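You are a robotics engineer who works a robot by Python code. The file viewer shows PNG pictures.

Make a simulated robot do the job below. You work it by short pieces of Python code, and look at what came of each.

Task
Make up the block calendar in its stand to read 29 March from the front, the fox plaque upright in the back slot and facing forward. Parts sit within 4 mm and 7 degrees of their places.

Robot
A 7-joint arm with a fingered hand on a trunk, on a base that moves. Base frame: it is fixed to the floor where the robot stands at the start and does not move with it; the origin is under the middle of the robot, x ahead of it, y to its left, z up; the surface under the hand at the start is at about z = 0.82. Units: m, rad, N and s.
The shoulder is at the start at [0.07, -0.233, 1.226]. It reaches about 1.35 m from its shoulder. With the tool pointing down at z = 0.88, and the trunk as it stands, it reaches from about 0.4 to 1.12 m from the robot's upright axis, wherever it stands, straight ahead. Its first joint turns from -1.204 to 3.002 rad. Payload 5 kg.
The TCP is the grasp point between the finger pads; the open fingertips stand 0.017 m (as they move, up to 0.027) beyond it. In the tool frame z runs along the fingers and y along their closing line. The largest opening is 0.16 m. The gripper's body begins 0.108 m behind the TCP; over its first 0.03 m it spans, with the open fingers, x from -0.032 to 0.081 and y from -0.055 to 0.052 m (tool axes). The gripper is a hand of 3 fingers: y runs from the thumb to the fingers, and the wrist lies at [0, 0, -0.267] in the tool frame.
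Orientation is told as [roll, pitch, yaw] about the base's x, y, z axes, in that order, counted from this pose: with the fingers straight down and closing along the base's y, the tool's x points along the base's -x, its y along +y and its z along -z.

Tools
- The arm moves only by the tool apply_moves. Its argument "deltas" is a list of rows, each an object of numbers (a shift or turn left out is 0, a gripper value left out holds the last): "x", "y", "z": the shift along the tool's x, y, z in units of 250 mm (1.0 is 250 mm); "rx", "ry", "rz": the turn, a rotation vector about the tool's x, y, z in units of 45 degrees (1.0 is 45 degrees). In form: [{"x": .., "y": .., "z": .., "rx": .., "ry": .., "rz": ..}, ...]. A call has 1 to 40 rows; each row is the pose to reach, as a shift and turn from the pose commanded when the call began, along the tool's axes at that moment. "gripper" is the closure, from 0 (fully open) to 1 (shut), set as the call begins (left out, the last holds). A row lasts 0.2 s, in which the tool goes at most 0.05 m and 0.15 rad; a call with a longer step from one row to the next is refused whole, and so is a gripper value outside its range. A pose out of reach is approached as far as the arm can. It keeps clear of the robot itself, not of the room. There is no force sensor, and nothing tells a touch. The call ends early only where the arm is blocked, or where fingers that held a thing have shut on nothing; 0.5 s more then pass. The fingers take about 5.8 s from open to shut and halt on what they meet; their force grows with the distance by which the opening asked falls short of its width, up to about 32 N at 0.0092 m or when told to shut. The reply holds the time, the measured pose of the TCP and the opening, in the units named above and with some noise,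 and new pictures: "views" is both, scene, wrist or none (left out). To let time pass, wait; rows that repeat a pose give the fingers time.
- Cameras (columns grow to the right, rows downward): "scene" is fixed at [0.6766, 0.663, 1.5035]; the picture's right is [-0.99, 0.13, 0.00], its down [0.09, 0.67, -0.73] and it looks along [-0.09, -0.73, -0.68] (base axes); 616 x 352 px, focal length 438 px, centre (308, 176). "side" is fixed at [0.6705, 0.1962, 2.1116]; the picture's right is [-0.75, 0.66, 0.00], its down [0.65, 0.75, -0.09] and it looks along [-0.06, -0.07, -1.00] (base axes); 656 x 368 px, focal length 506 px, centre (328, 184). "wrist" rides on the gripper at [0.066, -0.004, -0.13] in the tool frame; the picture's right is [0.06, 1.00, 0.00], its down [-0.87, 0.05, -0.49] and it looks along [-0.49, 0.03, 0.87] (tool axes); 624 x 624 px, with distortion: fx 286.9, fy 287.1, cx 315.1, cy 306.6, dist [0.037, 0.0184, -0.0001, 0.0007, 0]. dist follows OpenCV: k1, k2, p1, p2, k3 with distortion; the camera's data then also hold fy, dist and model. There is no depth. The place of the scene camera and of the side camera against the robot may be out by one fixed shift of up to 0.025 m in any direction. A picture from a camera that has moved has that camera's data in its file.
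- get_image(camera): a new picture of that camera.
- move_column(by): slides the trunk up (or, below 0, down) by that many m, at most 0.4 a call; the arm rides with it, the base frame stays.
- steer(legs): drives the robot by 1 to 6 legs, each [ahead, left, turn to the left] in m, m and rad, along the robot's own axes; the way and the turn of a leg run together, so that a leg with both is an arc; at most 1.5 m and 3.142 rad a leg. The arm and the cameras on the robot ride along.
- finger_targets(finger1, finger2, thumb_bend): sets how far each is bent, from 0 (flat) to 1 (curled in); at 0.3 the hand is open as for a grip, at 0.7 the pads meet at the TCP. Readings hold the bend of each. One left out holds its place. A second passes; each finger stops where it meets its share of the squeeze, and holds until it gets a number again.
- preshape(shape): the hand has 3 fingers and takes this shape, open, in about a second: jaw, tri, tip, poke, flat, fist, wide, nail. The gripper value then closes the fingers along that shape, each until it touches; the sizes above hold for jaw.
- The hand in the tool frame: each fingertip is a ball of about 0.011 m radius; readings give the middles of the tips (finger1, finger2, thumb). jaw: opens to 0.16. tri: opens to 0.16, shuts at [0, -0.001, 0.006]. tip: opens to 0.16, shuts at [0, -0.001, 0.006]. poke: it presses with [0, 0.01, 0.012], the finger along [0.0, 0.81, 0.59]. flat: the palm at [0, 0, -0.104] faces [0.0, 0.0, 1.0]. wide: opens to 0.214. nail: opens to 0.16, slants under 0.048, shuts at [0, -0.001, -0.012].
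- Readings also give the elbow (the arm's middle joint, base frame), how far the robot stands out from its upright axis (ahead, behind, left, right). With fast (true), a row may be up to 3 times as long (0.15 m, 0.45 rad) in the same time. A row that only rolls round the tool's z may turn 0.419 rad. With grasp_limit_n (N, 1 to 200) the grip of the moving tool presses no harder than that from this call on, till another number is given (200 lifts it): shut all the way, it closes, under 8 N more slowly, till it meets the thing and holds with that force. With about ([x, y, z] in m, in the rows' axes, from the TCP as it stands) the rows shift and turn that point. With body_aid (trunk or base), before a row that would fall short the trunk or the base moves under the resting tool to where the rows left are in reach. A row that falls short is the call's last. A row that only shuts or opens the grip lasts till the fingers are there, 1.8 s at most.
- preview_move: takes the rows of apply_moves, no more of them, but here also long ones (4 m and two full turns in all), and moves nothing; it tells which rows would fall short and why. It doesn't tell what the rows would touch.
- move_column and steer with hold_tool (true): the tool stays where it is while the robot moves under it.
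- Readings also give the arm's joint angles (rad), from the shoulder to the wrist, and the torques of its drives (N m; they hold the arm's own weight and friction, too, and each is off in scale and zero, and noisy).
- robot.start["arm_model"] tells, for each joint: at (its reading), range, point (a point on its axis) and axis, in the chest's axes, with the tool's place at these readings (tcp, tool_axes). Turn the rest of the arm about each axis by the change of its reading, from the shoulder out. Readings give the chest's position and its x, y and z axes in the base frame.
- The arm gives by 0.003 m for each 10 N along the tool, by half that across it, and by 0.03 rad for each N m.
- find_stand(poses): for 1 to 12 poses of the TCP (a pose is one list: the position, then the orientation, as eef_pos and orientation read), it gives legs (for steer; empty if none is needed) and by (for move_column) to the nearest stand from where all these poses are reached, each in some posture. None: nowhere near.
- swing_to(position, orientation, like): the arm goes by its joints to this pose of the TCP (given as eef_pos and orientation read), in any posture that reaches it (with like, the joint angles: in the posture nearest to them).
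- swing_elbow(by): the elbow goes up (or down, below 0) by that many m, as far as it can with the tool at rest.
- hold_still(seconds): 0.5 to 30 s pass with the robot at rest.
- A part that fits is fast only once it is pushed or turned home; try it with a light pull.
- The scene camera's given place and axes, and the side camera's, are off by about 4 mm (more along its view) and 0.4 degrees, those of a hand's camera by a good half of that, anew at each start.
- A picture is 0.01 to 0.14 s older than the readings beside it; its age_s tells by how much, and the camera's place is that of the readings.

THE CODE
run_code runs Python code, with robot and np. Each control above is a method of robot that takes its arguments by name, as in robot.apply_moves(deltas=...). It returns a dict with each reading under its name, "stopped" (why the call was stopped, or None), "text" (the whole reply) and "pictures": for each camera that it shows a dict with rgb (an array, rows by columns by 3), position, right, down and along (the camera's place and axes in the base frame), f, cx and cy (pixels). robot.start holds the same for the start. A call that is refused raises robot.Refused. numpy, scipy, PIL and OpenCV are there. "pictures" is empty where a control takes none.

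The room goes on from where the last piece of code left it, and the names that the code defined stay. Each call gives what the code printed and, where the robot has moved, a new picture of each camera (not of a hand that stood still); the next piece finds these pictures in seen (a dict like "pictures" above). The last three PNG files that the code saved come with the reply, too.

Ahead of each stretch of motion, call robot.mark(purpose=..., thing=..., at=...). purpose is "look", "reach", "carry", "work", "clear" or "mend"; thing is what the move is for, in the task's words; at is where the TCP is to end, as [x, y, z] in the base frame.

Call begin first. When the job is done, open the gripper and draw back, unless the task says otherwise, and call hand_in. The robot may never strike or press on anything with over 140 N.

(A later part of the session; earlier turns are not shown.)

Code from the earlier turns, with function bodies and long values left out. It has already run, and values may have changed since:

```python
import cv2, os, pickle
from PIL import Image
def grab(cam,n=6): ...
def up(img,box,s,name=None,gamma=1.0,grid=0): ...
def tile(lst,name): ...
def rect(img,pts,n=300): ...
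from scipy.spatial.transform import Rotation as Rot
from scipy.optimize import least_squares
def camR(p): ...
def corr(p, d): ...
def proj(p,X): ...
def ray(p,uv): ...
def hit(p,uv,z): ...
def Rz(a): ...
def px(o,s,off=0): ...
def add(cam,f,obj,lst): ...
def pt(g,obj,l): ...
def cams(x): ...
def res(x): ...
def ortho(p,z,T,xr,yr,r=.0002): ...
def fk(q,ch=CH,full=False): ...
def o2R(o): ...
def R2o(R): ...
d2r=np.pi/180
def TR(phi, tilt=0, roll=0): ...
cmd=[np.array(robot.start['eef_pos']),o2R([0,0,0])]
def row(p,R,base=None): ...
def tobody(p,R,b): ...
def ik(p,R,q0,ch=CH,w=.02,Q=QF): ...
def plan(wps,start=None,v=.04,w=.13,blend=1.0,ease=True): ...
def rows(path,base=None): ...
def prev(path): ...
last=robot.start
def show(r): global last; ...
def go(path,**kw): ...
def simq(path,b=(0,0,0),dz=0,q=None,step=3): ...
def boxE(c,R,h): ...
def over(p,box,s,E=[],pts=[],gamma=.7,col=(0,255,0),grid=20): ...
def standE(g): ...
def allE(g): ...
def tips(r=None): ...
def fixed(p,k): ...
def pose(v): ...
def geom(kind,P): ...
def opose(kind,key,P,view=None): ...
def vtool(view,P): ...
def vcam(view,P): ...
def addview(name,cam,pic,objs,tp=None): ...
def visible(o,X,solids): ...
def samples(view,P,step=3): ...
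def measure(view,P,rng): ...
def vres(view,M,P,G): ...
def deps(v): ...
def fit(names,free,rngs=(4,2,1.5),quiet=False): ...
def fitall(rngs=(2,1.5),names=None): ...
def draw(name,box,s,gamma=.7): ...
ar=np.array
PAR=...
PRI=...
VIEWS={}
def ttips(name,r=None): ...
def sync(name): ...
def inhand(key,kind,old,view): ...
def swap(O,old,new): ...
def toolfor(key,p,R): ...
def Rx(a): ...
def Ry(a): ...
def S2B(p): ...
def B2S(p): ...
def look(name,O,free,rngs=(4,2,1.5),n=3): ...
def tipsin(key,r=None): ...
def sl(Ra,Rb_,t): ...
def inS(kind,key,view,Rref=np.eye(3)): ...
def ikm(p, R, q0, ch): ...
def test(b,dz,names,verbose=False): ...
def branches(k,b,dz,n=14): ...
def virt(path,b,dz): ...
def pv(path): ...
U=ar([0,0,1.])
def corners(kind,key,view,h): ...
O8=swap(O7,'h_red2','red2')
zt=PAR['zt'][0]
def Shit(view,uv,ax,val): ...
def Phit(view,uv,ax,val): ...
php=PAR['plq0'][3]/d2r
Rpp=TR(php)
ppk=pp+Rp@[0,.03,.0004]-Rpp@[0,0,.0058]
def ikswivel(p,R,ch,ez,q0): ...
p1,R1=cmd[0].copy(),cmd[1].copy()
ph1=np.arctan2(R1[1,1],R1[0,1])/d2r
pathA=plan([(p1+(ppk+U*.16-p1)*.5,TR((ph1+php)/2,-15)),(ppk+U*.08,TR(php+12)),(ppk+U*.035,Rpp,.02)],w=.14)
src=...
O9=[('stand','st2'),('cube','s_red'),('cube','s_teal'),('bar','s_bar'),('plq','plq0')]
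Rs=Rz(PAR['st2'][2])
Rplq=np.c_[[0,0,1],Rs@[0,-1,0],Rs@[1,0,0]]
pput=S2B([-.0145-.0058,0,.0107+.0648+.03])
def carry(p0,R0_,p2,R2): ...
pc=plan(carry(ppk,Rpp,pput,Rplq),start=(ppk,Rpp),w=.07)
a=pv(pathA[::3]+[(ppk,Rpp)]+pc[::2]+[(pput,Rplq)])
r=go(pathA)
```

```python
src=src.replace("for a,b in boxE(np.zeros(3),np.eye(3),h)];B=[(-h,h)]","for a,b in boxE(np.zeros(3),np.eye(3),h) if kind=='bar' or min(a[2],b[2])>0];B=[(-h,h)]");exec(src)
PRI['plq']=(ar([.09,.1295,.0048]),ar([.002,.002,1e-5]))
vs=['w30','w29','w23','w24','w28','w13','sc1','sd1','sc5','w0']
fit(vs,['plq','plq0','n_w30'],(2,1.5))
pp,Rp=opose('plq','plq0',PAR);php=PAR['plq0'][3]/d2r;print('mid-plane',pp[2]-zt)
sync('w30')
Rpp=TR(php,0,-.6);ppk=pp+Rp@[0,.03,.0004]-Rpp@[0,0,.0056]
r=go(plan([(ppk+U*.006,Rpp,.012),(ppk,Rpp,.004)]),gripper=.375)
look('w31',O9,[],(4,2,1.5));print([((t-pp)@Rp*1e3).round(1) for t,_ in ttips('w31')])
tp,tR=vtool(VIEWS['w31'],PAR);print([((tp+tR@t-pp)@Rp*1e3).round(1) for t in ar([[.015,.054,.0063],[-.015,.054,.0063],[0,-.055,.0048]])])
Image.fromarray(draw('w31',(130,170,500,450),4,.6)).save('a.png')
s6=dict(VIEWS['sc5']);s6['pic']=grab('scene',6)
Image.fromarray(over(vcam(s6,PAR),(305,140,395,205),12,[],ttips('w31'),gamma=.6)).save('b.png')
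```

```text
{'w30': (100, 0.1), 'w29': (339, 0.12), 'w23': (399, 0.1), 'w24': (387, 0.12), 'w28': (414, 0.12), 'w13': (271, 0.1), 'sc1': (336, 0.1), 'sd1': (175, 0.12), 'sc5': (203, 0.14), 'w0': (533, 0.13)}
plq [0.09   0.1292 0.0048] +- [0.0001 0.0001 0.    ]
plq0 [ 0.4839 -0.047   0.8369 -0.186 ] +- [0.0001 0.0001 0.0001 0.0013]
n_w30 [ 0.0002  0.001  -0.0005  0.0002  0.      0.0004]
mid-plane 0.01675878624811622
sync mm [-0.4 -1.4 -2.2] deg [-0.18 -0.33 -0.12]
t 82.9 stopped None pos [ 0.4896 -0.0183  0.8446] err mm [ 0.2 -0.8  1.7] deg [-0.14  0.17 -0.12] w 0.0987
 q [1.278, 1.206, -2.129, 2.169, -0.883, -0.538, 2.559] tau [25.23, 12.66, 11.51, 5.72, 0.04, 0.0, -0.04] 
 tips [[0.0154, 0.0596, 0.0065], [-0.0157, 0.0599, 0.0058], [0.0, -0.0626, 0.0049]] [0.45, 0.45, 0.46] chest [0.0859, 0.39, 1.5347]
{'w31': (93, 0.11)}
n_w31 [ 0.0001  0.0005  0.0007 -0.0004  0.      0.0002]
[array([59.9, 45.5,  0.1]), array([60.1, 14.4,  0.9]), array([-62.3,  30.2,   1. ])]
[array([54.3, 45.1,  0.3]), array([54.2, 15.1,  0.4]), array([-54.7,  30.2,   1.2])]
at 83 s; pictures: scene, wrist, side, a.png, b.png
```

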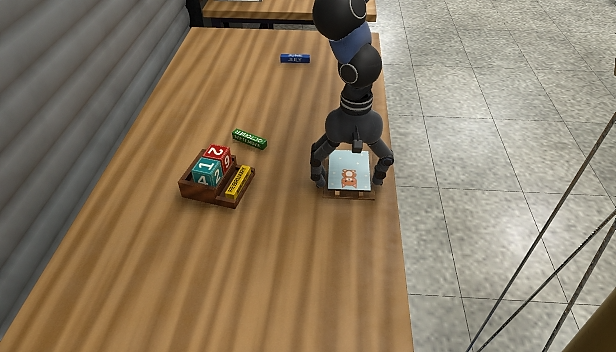

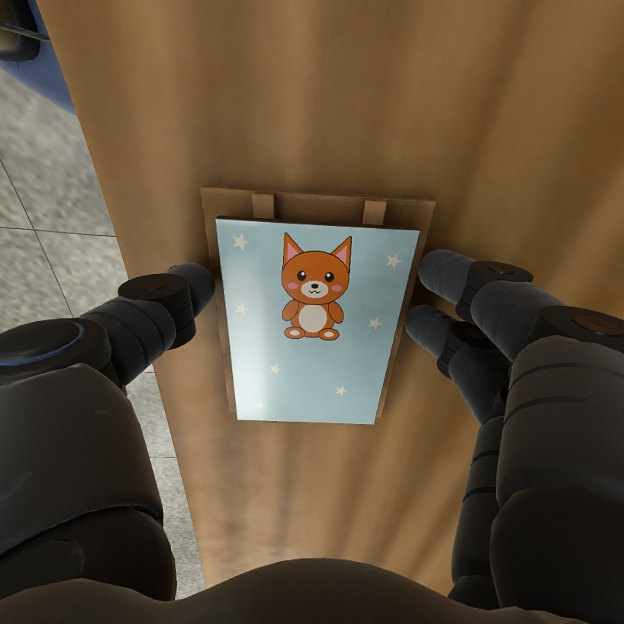

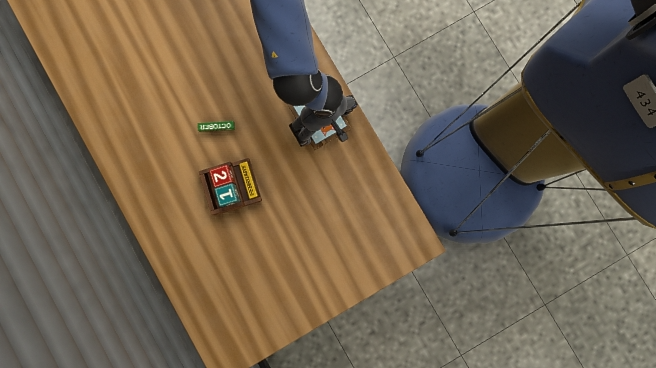

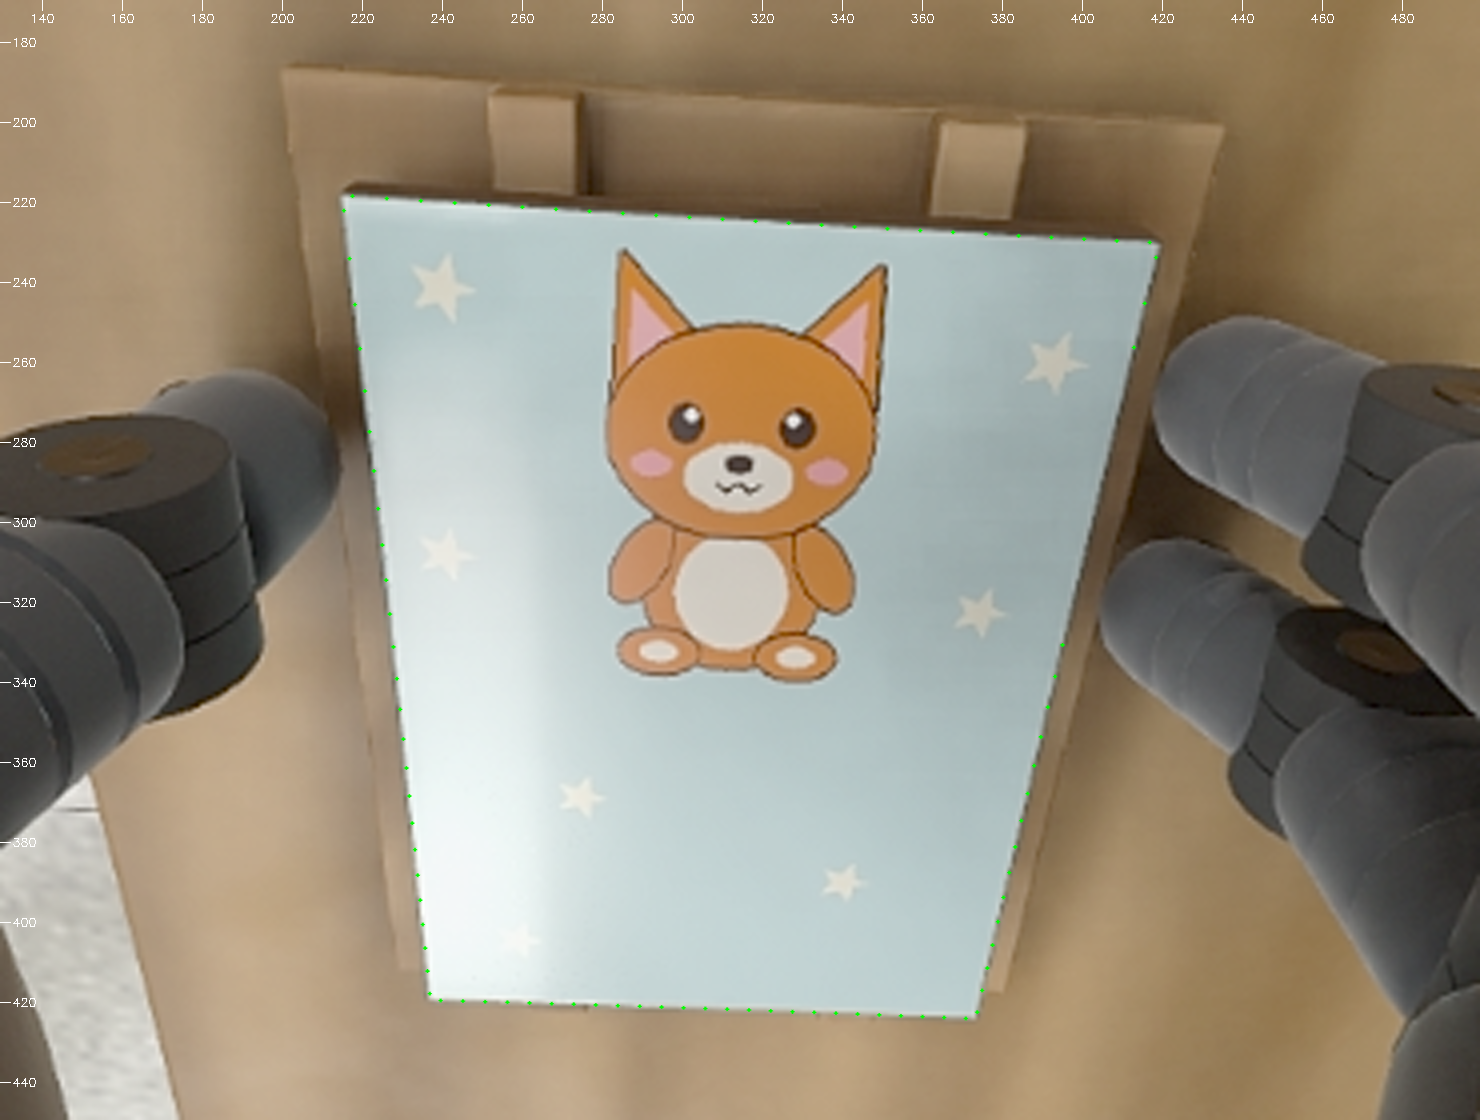

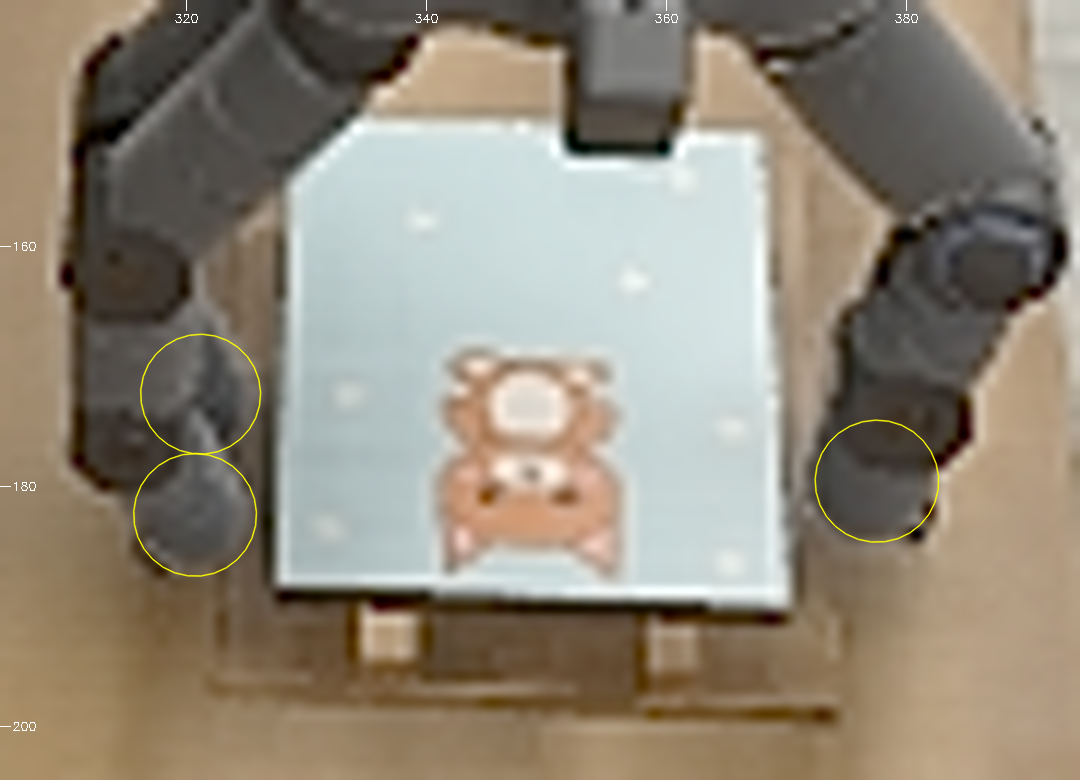

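```python
sync('w31')
r=go([(cmd[0]-U*.0006,cmd[1])]*2,gripper=.5,grasp_limit_n=10)
inhand('h_plq','plq','plq0','w31');print(PAR['h_plq'])
O10=swap(O9,'plq0','h_plq')
look('w32',O10,['h_plq'],(3,2,1.5),n=4);print(tipsin('h_plq'))
look('w32',O10,['h_plq'],(3,2,1.5),n=2)
a=draw('w32',(170,190,470,440),3,.6)
robot.mark(purpose='carry',thing='fox plaque',at=pput.tolist())
r=go(plan([(cmd[0]+U*.01,cmd[1],.0025)]))
look('w33',O10,['h_plq'],(4,2,1.5));print(tipsin('h_plq'))
tile([a,draw('w33',(170,190,470,440),3,.6)],'a.png')
```

```text
sync mm [0.3 0.1 0.3] deg [-0.11  0.27 -0.06]
t 84.1 stopped None pos [ 0.4896 -0.0172  0.8425] err mm [-0.1  0.2 -0.1] deg [-0.03 -0.1  -0.12] w 0.0853
 q [1.276, 1.206, -2.129, 2.168, -0.883, -0.538, 2.559] tau [25.23, 12.87, 10.93, 5.63, 0.0, 0.12, 0.0] 
 tips [[0.0158, 0.0518, 0.0065], [-0.0154, 0.0514, 0.0067], [0.0004, -0.0567, 0.0051]] [0.49, 0.49, 0.48] chest [0.086, 0.3899, 1.5347]
[-0.0302 -0.0002  0.0064 -2.2181 -2.2158 -0.0037]
{'w32': (85, 0.1)}
n_w32 [-0.  0.  0. -0. -0.  0.]
h_plq [-0.0303 -0.0017  0.0055 -2.2201 -2.2127  0.0012] +- [0.0001 0.0001 0.0002 0.0046 0.003  0.0066]
[[ 53.7  45.9  -1. ]
 [ 53.1  14.7  -1. ]
 [-54.9  30.9   0. ]]
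{'w32': (85, 0.09)}
n_w32 [ 0.  0.  0. -0.  0. -0.]
h_plq [-0.0303 -0.0017  0.0055 -2.2201 -2.2126  0.0012] +- [0.0001 0.0001 0.0002 0.0046 0.003  0.0066]
t 85.5 stopped None pos [ 0.4904 -0.0172  0.8532] err mm [0.7 0.2 0.6] deg [ 0.07 -0.18 -0.12] w 0.0852
 q [1.304, 1.213, -2.142, 2.185, -0.895, -0.532, 2.571] tau [25.58, 12.4, 11.25, 6.0, -0.03, 0.16, -0.01] 
 tips [[0.0158, 0.0518, 0.0065], [-0.0154, 0.0514, 0.0067], [0.0, -0.0573, 0.0038]] [0.49, 0.49, 0.48] chest [0.0859, 0.3899, 1.5343]
{'w33': (86, 0.09)}
n_w33 [ 0.  0. -0.  0.  0. -0.]
h_plq [-0.0303 -0.0017  0.0057 -2.2139 -2.2068  0.0098] +- [0.0001 0.0001 0.0002 0.0042 0.0029 0.0066]
[[ 53.7  45.9  -1.1]
 [ 53.1  14.7  -0.9]
 [-55.5  30.5   1.1]]
at 86 s; pictures: scene, wrist, side, a.png
```

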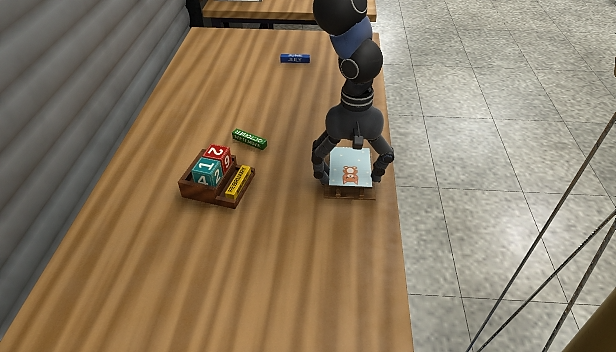

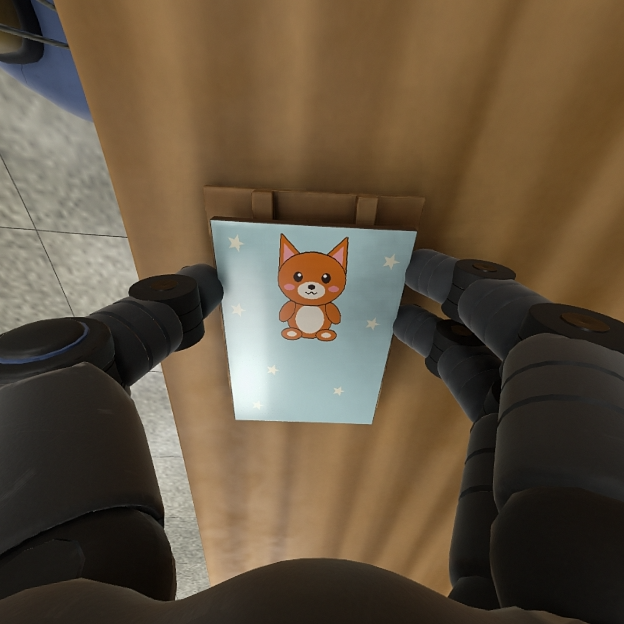

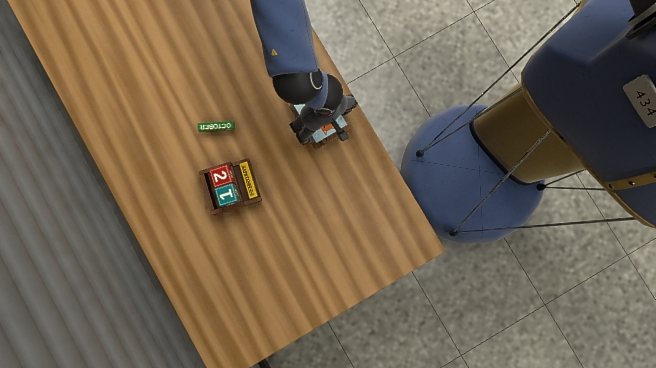

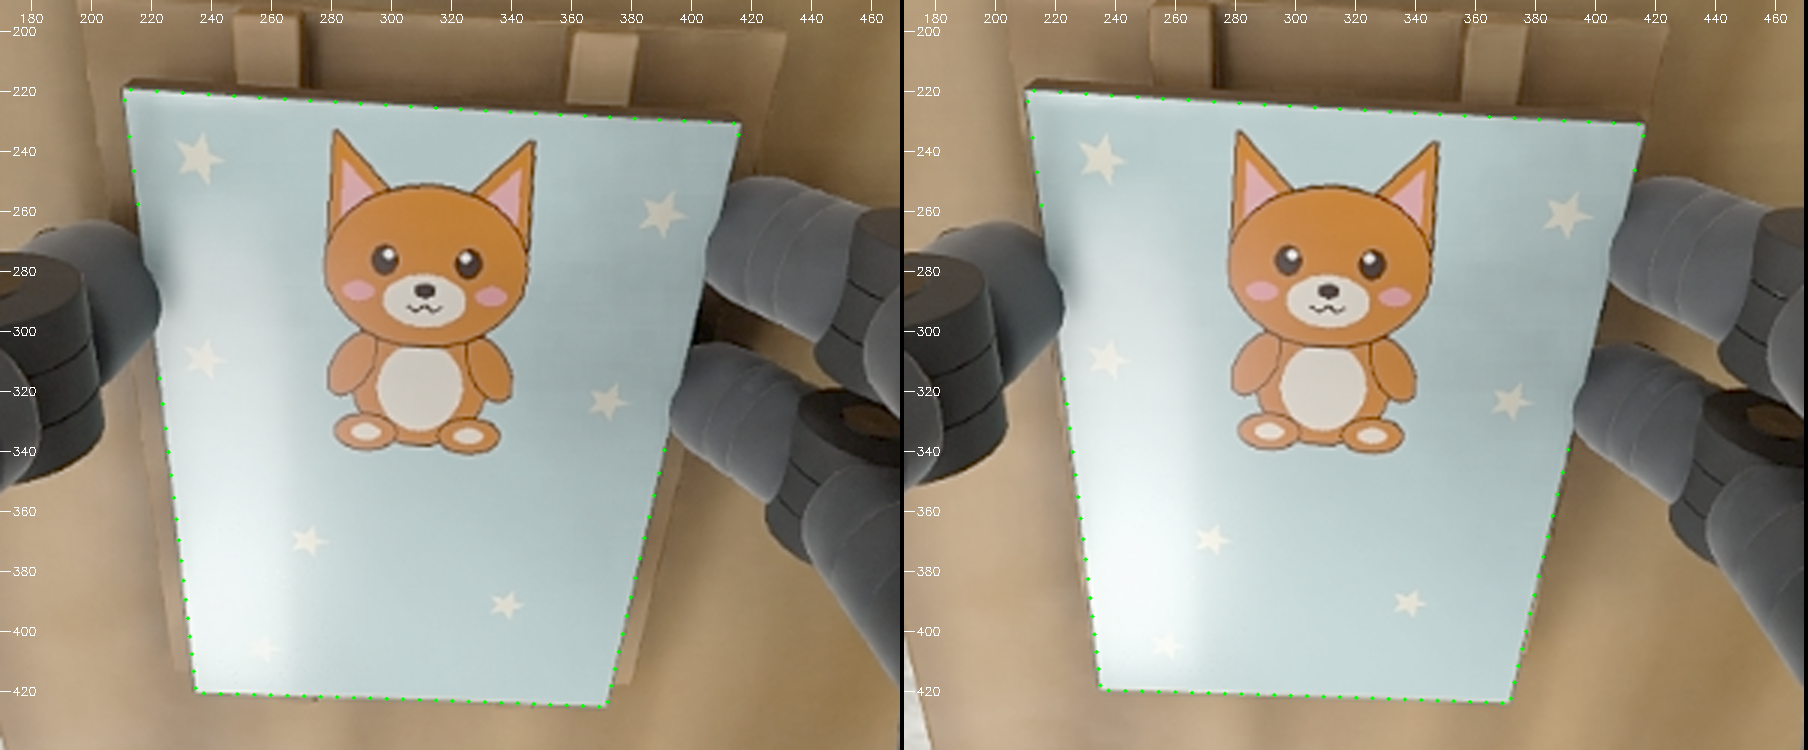

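```python
sync('w33')
Rpc=Rs@np.c_[[0,-1,0],[0,0,1],[-1,0,0]]
def plqtool(key,x,y,zb,lean=0):
    R=Rs@Ry(lean*d2r)@Rs.T@Rpc
    return toolfor(key,S2B([x,y,zb])+R[:,1]*PAR['plq'][1]/2,R)
pput,Rplq=plqtool('h_plq',-.0155,0,.0107)
wp=carry(cmd[0].copy(),cmd[1].copy(),pput,Rplq)[1:]
path=plan(wp,w=.07,blend=2)
hp,hR=pose(PAR['h_plq'])
for p,R in path[::3]: print((B2S(p+R@(hp-hR[:,1]*.0646))*1e3).round(0),(B2S(p)*1e3).round(0))
a=pv(path);a2=pv(path[::2]+[(pput+U*.04,Rplq),(pput,Rplq)]);print(len(path),a,a2);assert 'every' in a and 'every' in a2
r=go(path);print('elbow',r['elbow'])
if not r['stopped']:
    look('w34',O10,['h_plq'],(5,3,2,1.5));print(tipsin('h_plq'));inS('plq','h_plq','w34',Rs.T@Rpc)
    Image.fromarray(draw('w34',(170,190,470,600),3,.6)).save('a.png')
```

```text
sync mm [-0.5 -0.6  0.6] deg [ 0.1   0.   -0.05]
[-310. -175.   31.] [-329.  -82.   38.]
[-284. -168.   72.] [-300.  -74.   82.]
[-256. -158.   99.] [-264.  -65.  117.]
[-229. -146.  111.] [-227.  -55.  141.]
[-199. -131.  124.] [-190.  -46.  165.]
[-168. -113.  136.] [-152.  -36.  189.]
[-134.  -94.  148.] [-115.  -26.  213.]
[-113.  -76.  140.] [-94. -21. 214.]
[-94. -59. 127.] [-76. -16. 210.]
[-73. -41. 116.] [-59. -12. 205.]
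[-49. -24. 108.] [-41.  -7. 201.]
[-24.  -7. 101.] [-24.  -3. 196.]
[-16.  -0.  86.] [-21.  -2. 181.]
37 every row is in reach every row is in reach
t 93.4 stopped None pos [ 0.8077 -0.068   1.0013] err mm [0.3 0.6 0.5] deg [-0.05 -0.18  0.28] w 0.0851
 q [0.319, 0.904, -1.278, 1.841, 1.457, -0.574, 2.094] tau [24.47, 28.45, 13.31, 9.41, 1.41, 1.96, 0.07] 
 tips [[0.0158, 0.0518, 0.0065], [-0.0154, 0.0514, 0.0067], [0.0, -0.0573, 0.0038]] [0.5, 0.49, 0.48] chest [0.0843, 0.3909, 1.5328]
elbow [0.2797, -0.2554, 1.1807]
{'w34': (381, 0.11)}
n_w34 [ 0.0005  0.0003  0.0001 -0.001   0.0022  0.0008]
h_plq [-0.0302 -0.0017  0.0058 -2.2142 -2.2063  0.0097] +- [0.0119 0.05   0.0486 0.0439 0.0259 0.0493]
[[ 53.6  45.8  -1.1]
 [ 53.1  14.6  -0.8]
 [-55.5  30.4   1.1]]
h_plq in stand mm [-15.2   1.5 150. ] deg [-0.08 -0.11  0.33]
at 93 s; pictures: scene, wrist, side, a.png
```

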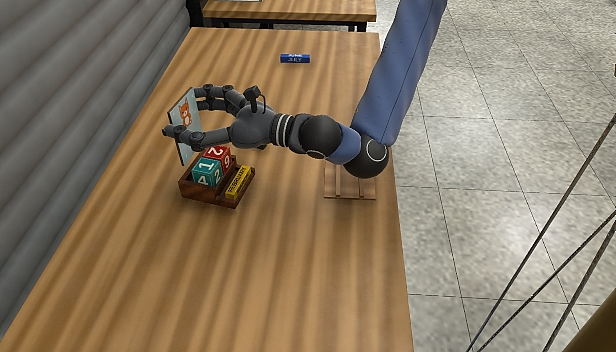

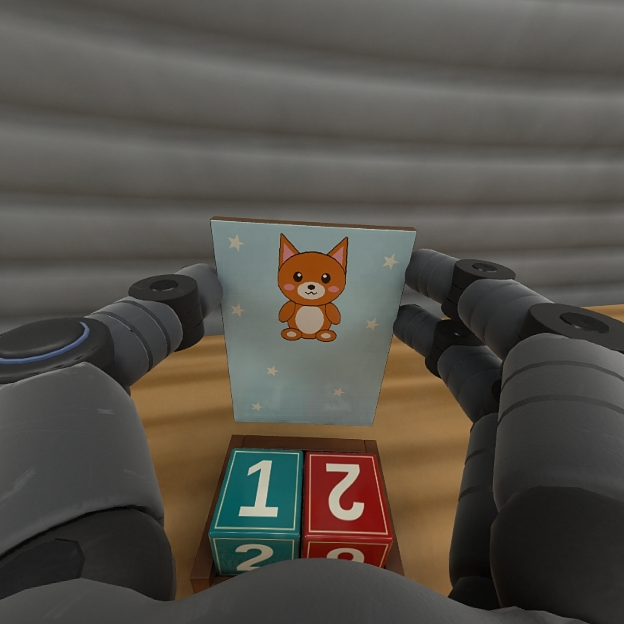

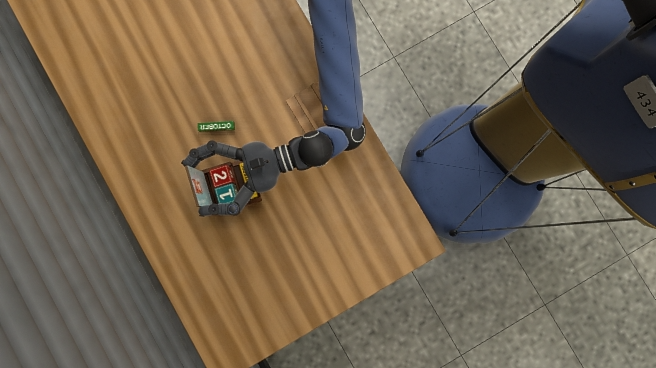

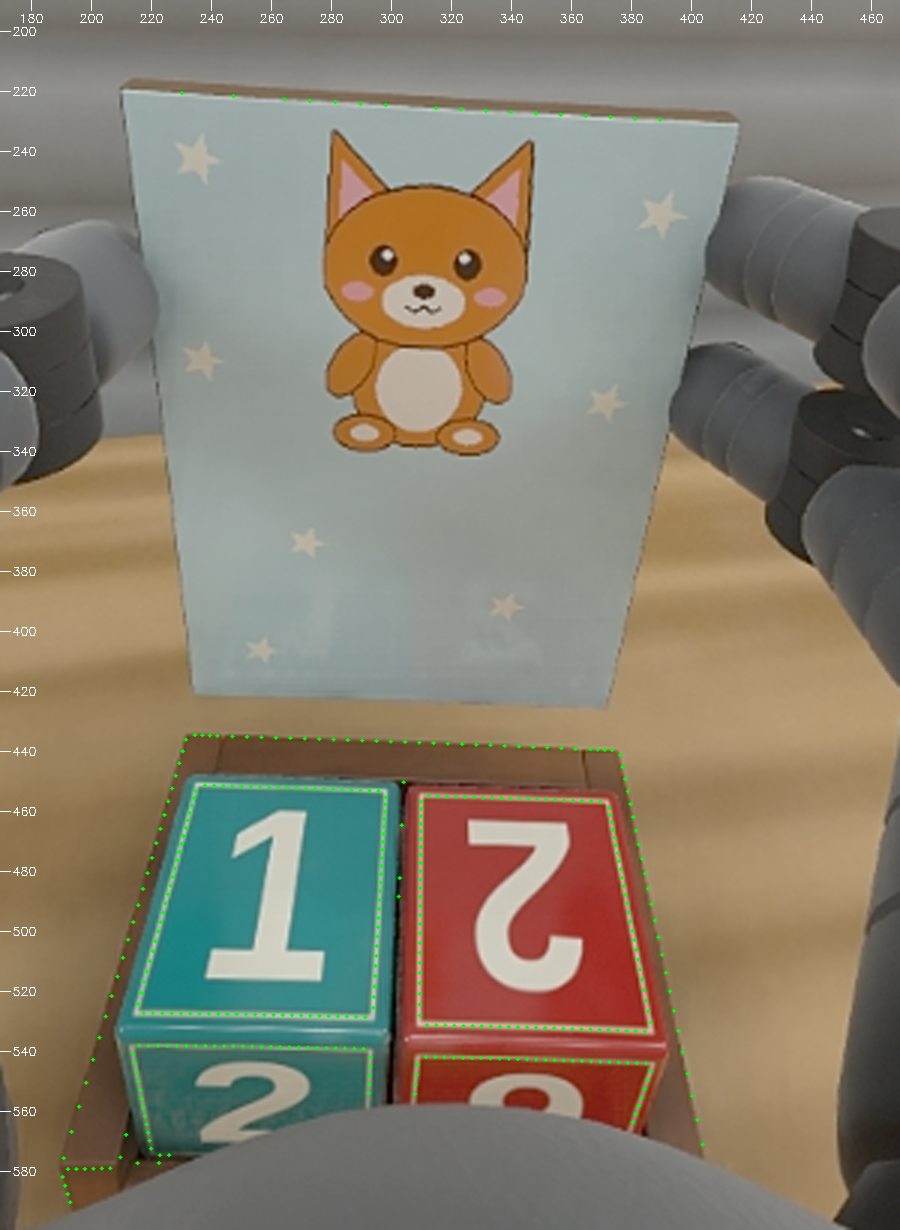

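```python
r=robot.swing_elbow(by=-.11);show(r);print(r['elbow'])
def unmask(name,key):
    v=VIEWS[name];c=vcam(v,PAR);p,R=opose('plq',key,PAR,v);h=PAR['plq']/2
    uv=proj(c,[p+R@(h*[a,b,1]) for a,b in[(-1,-1),(1,-1),(1,1),(-1,1)]])
    m=np.zeros_like(v['mask']);cv2.fillPoly(m,[np.int32(uv+.5)],1);m=cv2.dilate(m,np.ones((11,11) if v['cam']=='wrist' else (3,3)))
    v['mask'][m>0]=0
    tp,tR=np.array(last['eef_pos']),o2R(last['orientation'])
    for t in ar(last['fingertips']):
        for s_ in np.linspace(0,1,6):
            P_=tp+tR@(t+s_*ar([0,np.sign(t[1])*.022,-.055]));u=proj(c,P_)[0]
            cv2.circle(v['mask'],(int(u[0]),int(u[1])),int(c['f']*.015/((P_-c['position'])@c['along']))+1,1,-1)
def lookp(name,rngs=(4,2,1.5)):
    addview(name,'wrist',grab('wrist',5),O10);unmask(name,'h_plq');fit([name],['n_'+name,'h_plq'],rngs)
    print(tipsin('h_plq').tolist());inS('plq','h_plq',name,Rs.T@Rpc);print(corners('plq','h_plq',name,PAR['plq']/2)[:4].tolist())
def fixedp(name):
    p,R=opose('plq','h_plq',PAR,VIEWS[name]);PAR['plq1']=np.r_[p,Rot.from_matrix(R).as_rotvec()];O=swap(O10,'h_plq','plq1')
    addview('scP','scene',grab('scene',6),O);addview('sdP','side',grab('side',6),O);unmask('scP','plq1');unmask('sdP','plq1')
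    E=boxE(p,R,PAR['plq']/2)
    tile([over(vcam(VIEWS['scP'],PAR),(155,80,245,210),8,E,gamma=.6),over(vcam(VIEWS['sdP'],PAR),(175,150,245,225),10,E,gamma=.6)],'b.png')
    tile([up(VIEWS['scP']['pic']['rgb'],(155,80,245,210),8,None,.6),up(VIEWS['sdP']['pic']['rgb'],(175,150,245,225),10,None,.6)],'c.png')
lookp('w35');fixedp('w35')
Image.fromarray(draw('w35',(170,190,470,600),3,.6)).save('a.png')
```

```text
t 95.5 stopped None pos [ 0.8078 -0.0661  1.0022] err mm [0.4 2.5 1.4] deg [-0.01 -0.07  0.28] w 0.0851
 q [-0.124, 0.637, -0.527, 1.887, 0.991, -0.339, 1.937] tau [16.24, 24.78, 10.42, 13.36, 1.22, 1.99, -0.06] 
 tips [[0.0158, 0.0518, 0.0065], [-0.0154, 0.0514, 0.0067], [0.0, -0.0573, 0.0038]] [0.5, 0.49, 0.48] chest [0.0825, 0.3909, 1.5339]
[0.1261, -0.155, 1.0682]
{'w35': (449, 0.14)}
n_w35 [ 0.0007  0.0002  0.001  -0.0002  0.0026  0.    ]
h_plq [-0.0303 -0.0018  0.0053 -2.2225 -2.2142 -0.0017] +- [0.0001 0.0001 0.0002 0.005  0.0033 0.0071]
[[53.8, 45.9, -1.1], [53.3, 14.7, -1.2], [-55.4, 30.5, 1.2]]
h_plq in stand mm [-15.5   2.8 150.9] deg [-0.16  0.59  0.22]
[[-13.9, 47.7, 86.2], [-18.7, 47.6, 86.2], [-13.6, -42.3, 86.4], [-18.4, -42.3, 86.5]]
at 95 s; pictures: scene, wrist, side, b.png, c.png, a.png
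```

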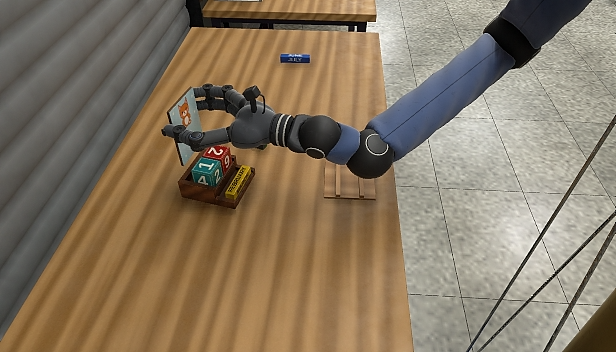

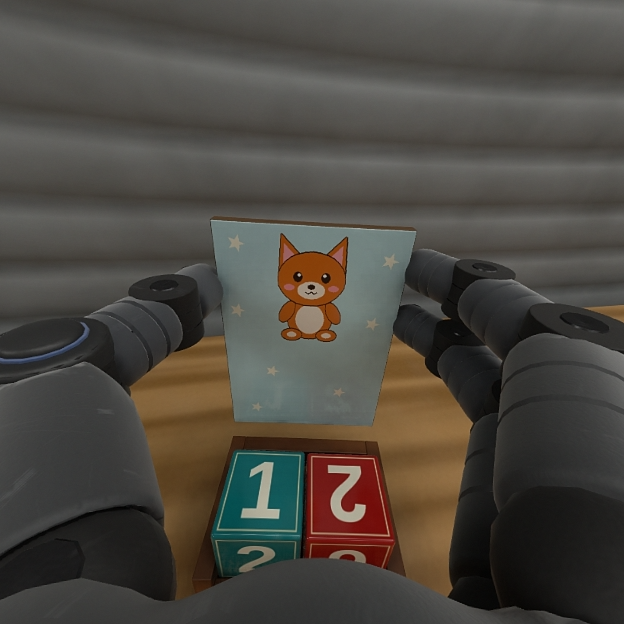

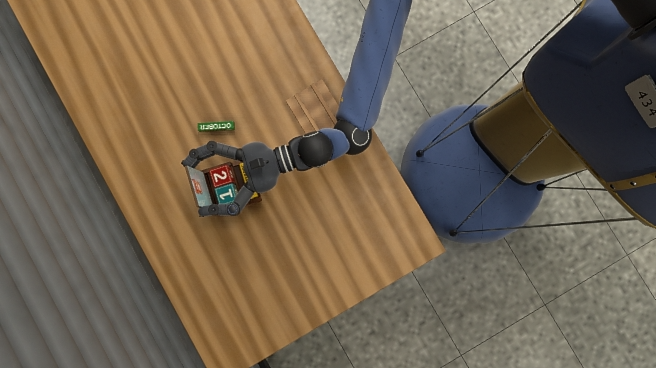

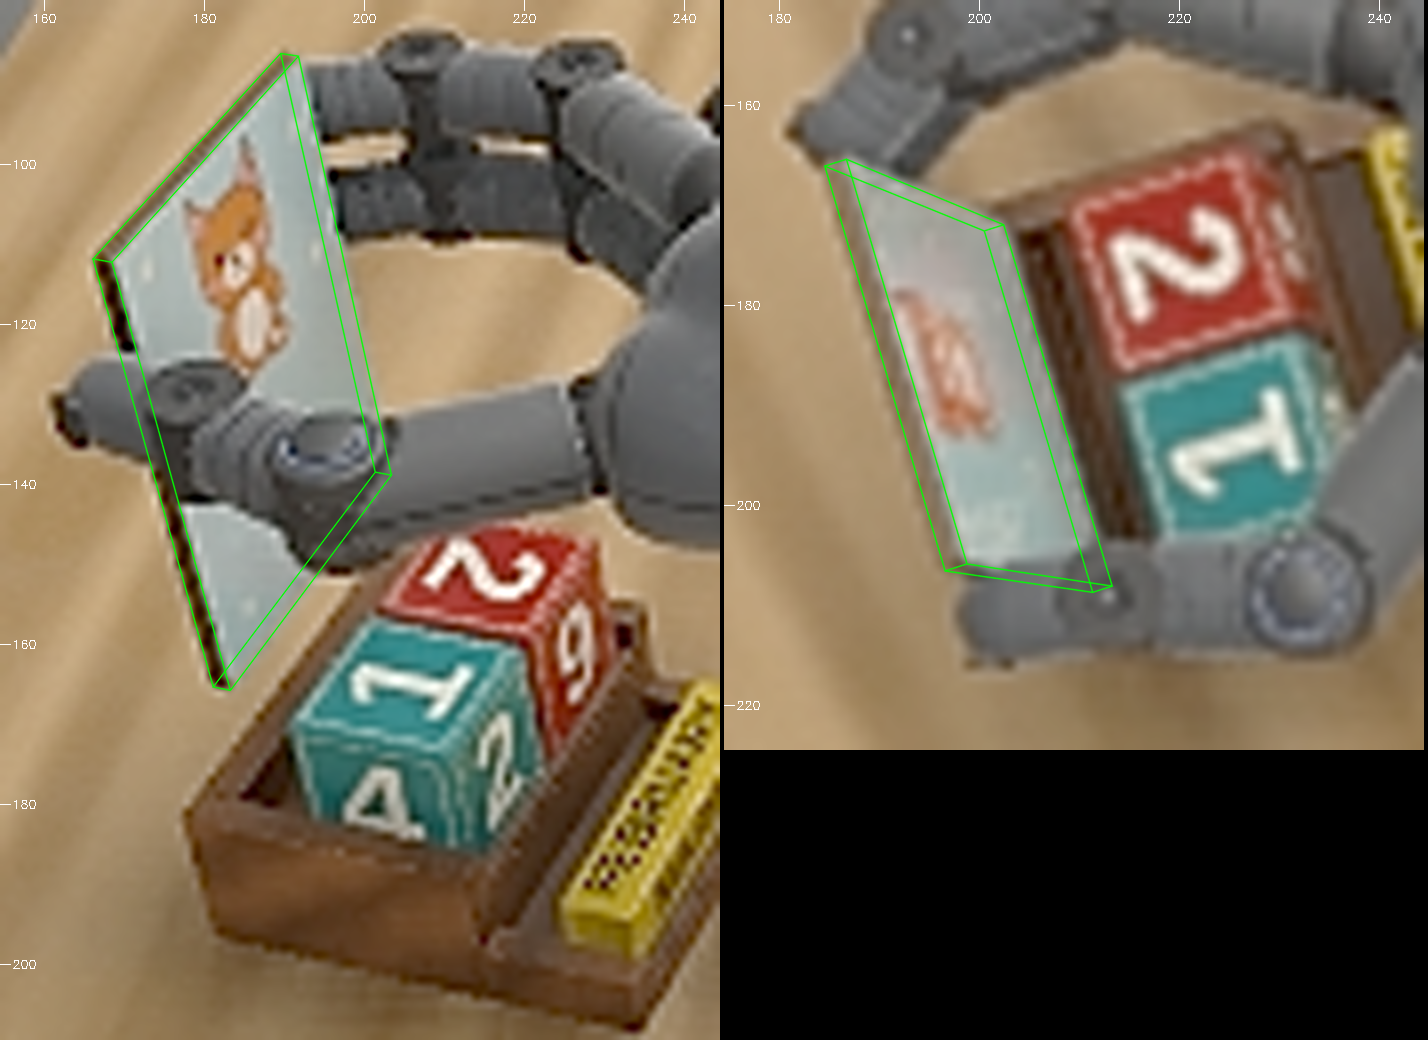

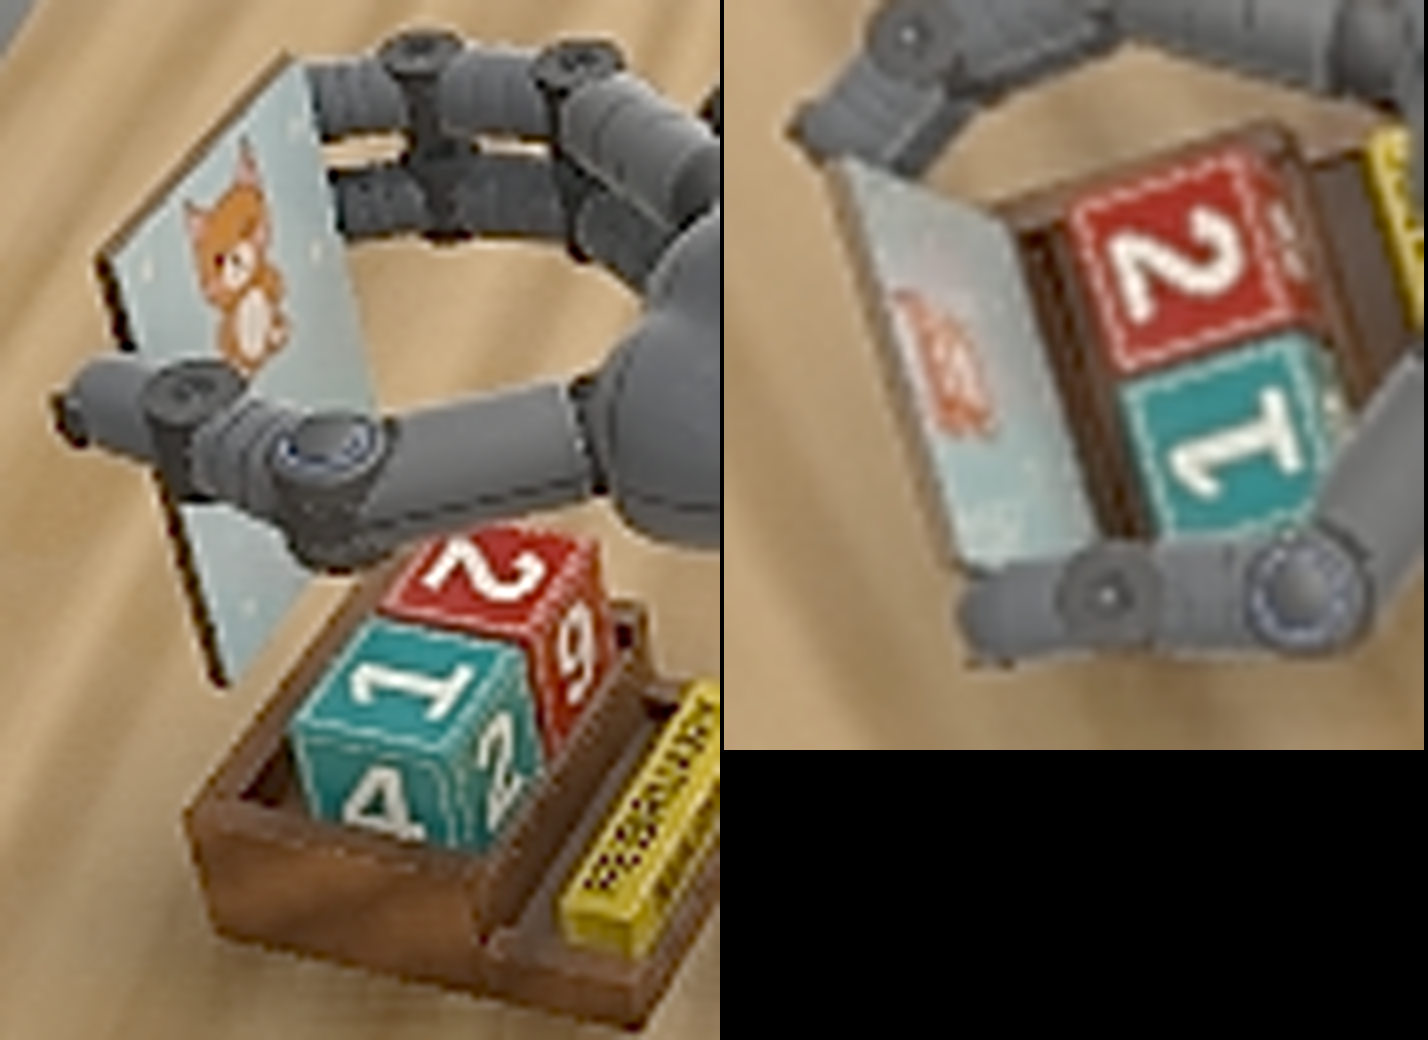

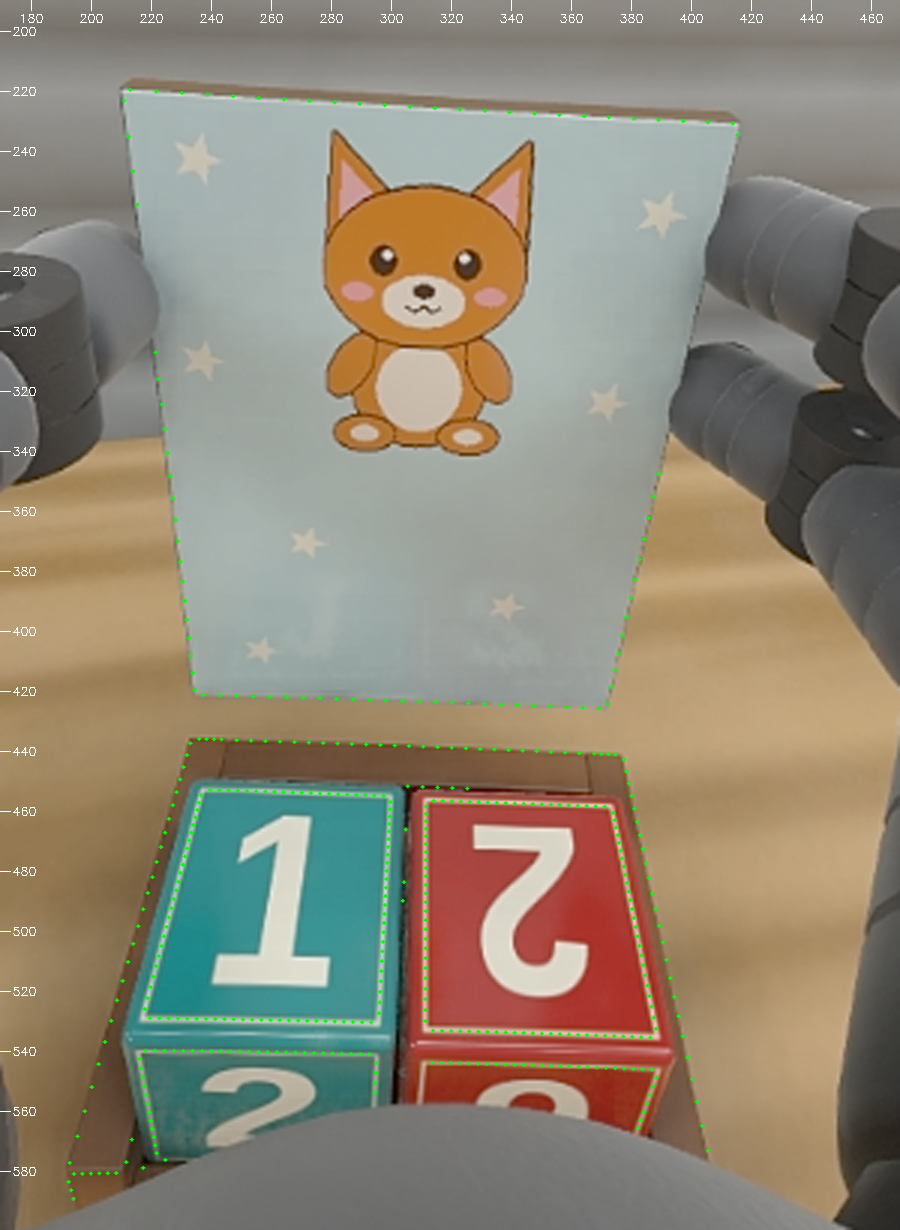

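```python
def gray(im):
    g_=im.astype(np.float32);g_=g_[...,0]*.6+g_[...,1]*.4
    g_=g_/cv2.GaussianBlur(g_,(0,0),5);return np.clip(128+(g_-1)*250,0,255).astype(np.uint8)
G35=gray(VIEWS['w35']['pic']['rgb'])
F0=np.float32([(235,243),(390,261),(237,309),(371,324),(272,371),(338,392),(256,406),(299,276),(325,278),(311,288),(291,334),(325,335),(284,246),(343,249)])
c=vcam(VIEWS['w35'],PAR);p,R=opose('plq','h_plq',PAR,VIEWS['w35'])
FL=[]
for uv in F0:
    o=(c['position']-p)@R;d=ray(c,uv)@R;FL.append(o+d*(.0024-o[2])/d[2])
FL=ar(FL);H35=PAR['h_plq'].copy()
def lookp(name,rngs=(4,2,1.5)):
    v=addview(name,'wrist',grab('wrist',5),O10)
    F1,stt,err=cv2.calcOpticalFlowPyrLK(G35,gray(v['pic']['rgb']),F0.reshape(-1,1,2),None,winSize=(15,15),maxLevel=1);F1=F1.reshape(-1,2);ok=(stt.ravel()>0)&(err.ravel()<14)
    c=vcam(v,PAR);tp,tR=vtool(v,PAR)
    def f(h):
        p,R=pose(h);return (proj(c,tp+(p+FL@R.T)@tR.T)-F1)[ok].ravel()
    s=least_squares(f,H35,loss='soft_l1',f_scale=.2,x_scale=[1e-3]*3+[1e-2]*3);PAR['h_plq']=s.x
    print('tracked',ok.sum(),'rms',np.median(np.abs(s.fun)).round(2),'shift in hand mm',((s.x-H35)[:3]*1e3).round(2),'deg',(Rot.from_matrix(pose(s.x)[1]@pose(H35)[1].T).as_rotvec()/d2r).round(2))
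    unmask(name,'h_plq');fit([name],['n_'+name],rngs)
    inS('plq','h_plq',name,Rs.T@Rpc);print(corners('plq','h_plq',name,PAR['plq']/2)[:4].tolist())
sync('w35')
pa,Ra=plqtool('h_plq',-.0158,0,.07);pb,_=plqtool('h_plq',-.0158,0,.0485)
path=plan([(pa,Ra,.008),(pb,Ra,.006)]);a=pv(path);assert 'every' in a,a
r=go(path);print(r['elbow'])
lookp('w36');fixedp('w36')
Image.fromarray(draw('w36',(170,190,470,600),3,.6)).save('a.png')
```

```text
sync mm [1.4 2.4 0.6] deg [-0.19 -0.1   0.37]
t 97.2 stopped None pos [ 0.8055 -0.0694  0.964 ] err mm [-1.5 -0.8  0.5] deg [0.25 0.03 0.12] w 0.0851
 q [-0.129, 0.611, -0.532, 1.806, 0.983, -0.269, 1.986] tau [14.94, 24.43, 11.51, 13.89, 1.22, 1.86, 0.02] 
 tips [[0.0158, 0.0518, 0.0065], [-0.0154, 0.0514, 0.0067], [0.0, -0.0573, 0.0038]] [0.5, 0.49, 0.48] chest [0.0829, 0.3905, 1.5338]
[0.1237, -0.1379, 1.0604]
tracked 13 rms 0.01 shift in hand mm [0.   0.01 0.03] deg [-0.03  0.06 -0.  ]
{'w36': (471, 0.14)}
n_w36 [ 0.0005  0.      0.0006 -0.0019  0.0026 -0.0008]
h_plq in stand mm [-15.9  -0.5 112.7] deg [0.   0.12 0.15]
[[-13.5, -45.4, 48.1], [-13.7, 44.5, 48.2], [-18.3, -45.5, 48.2], [-18.5, 44.5, 48.2]]
at 97 s; pictures: scene, wrist, side, b.png, c.png, a.png
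```

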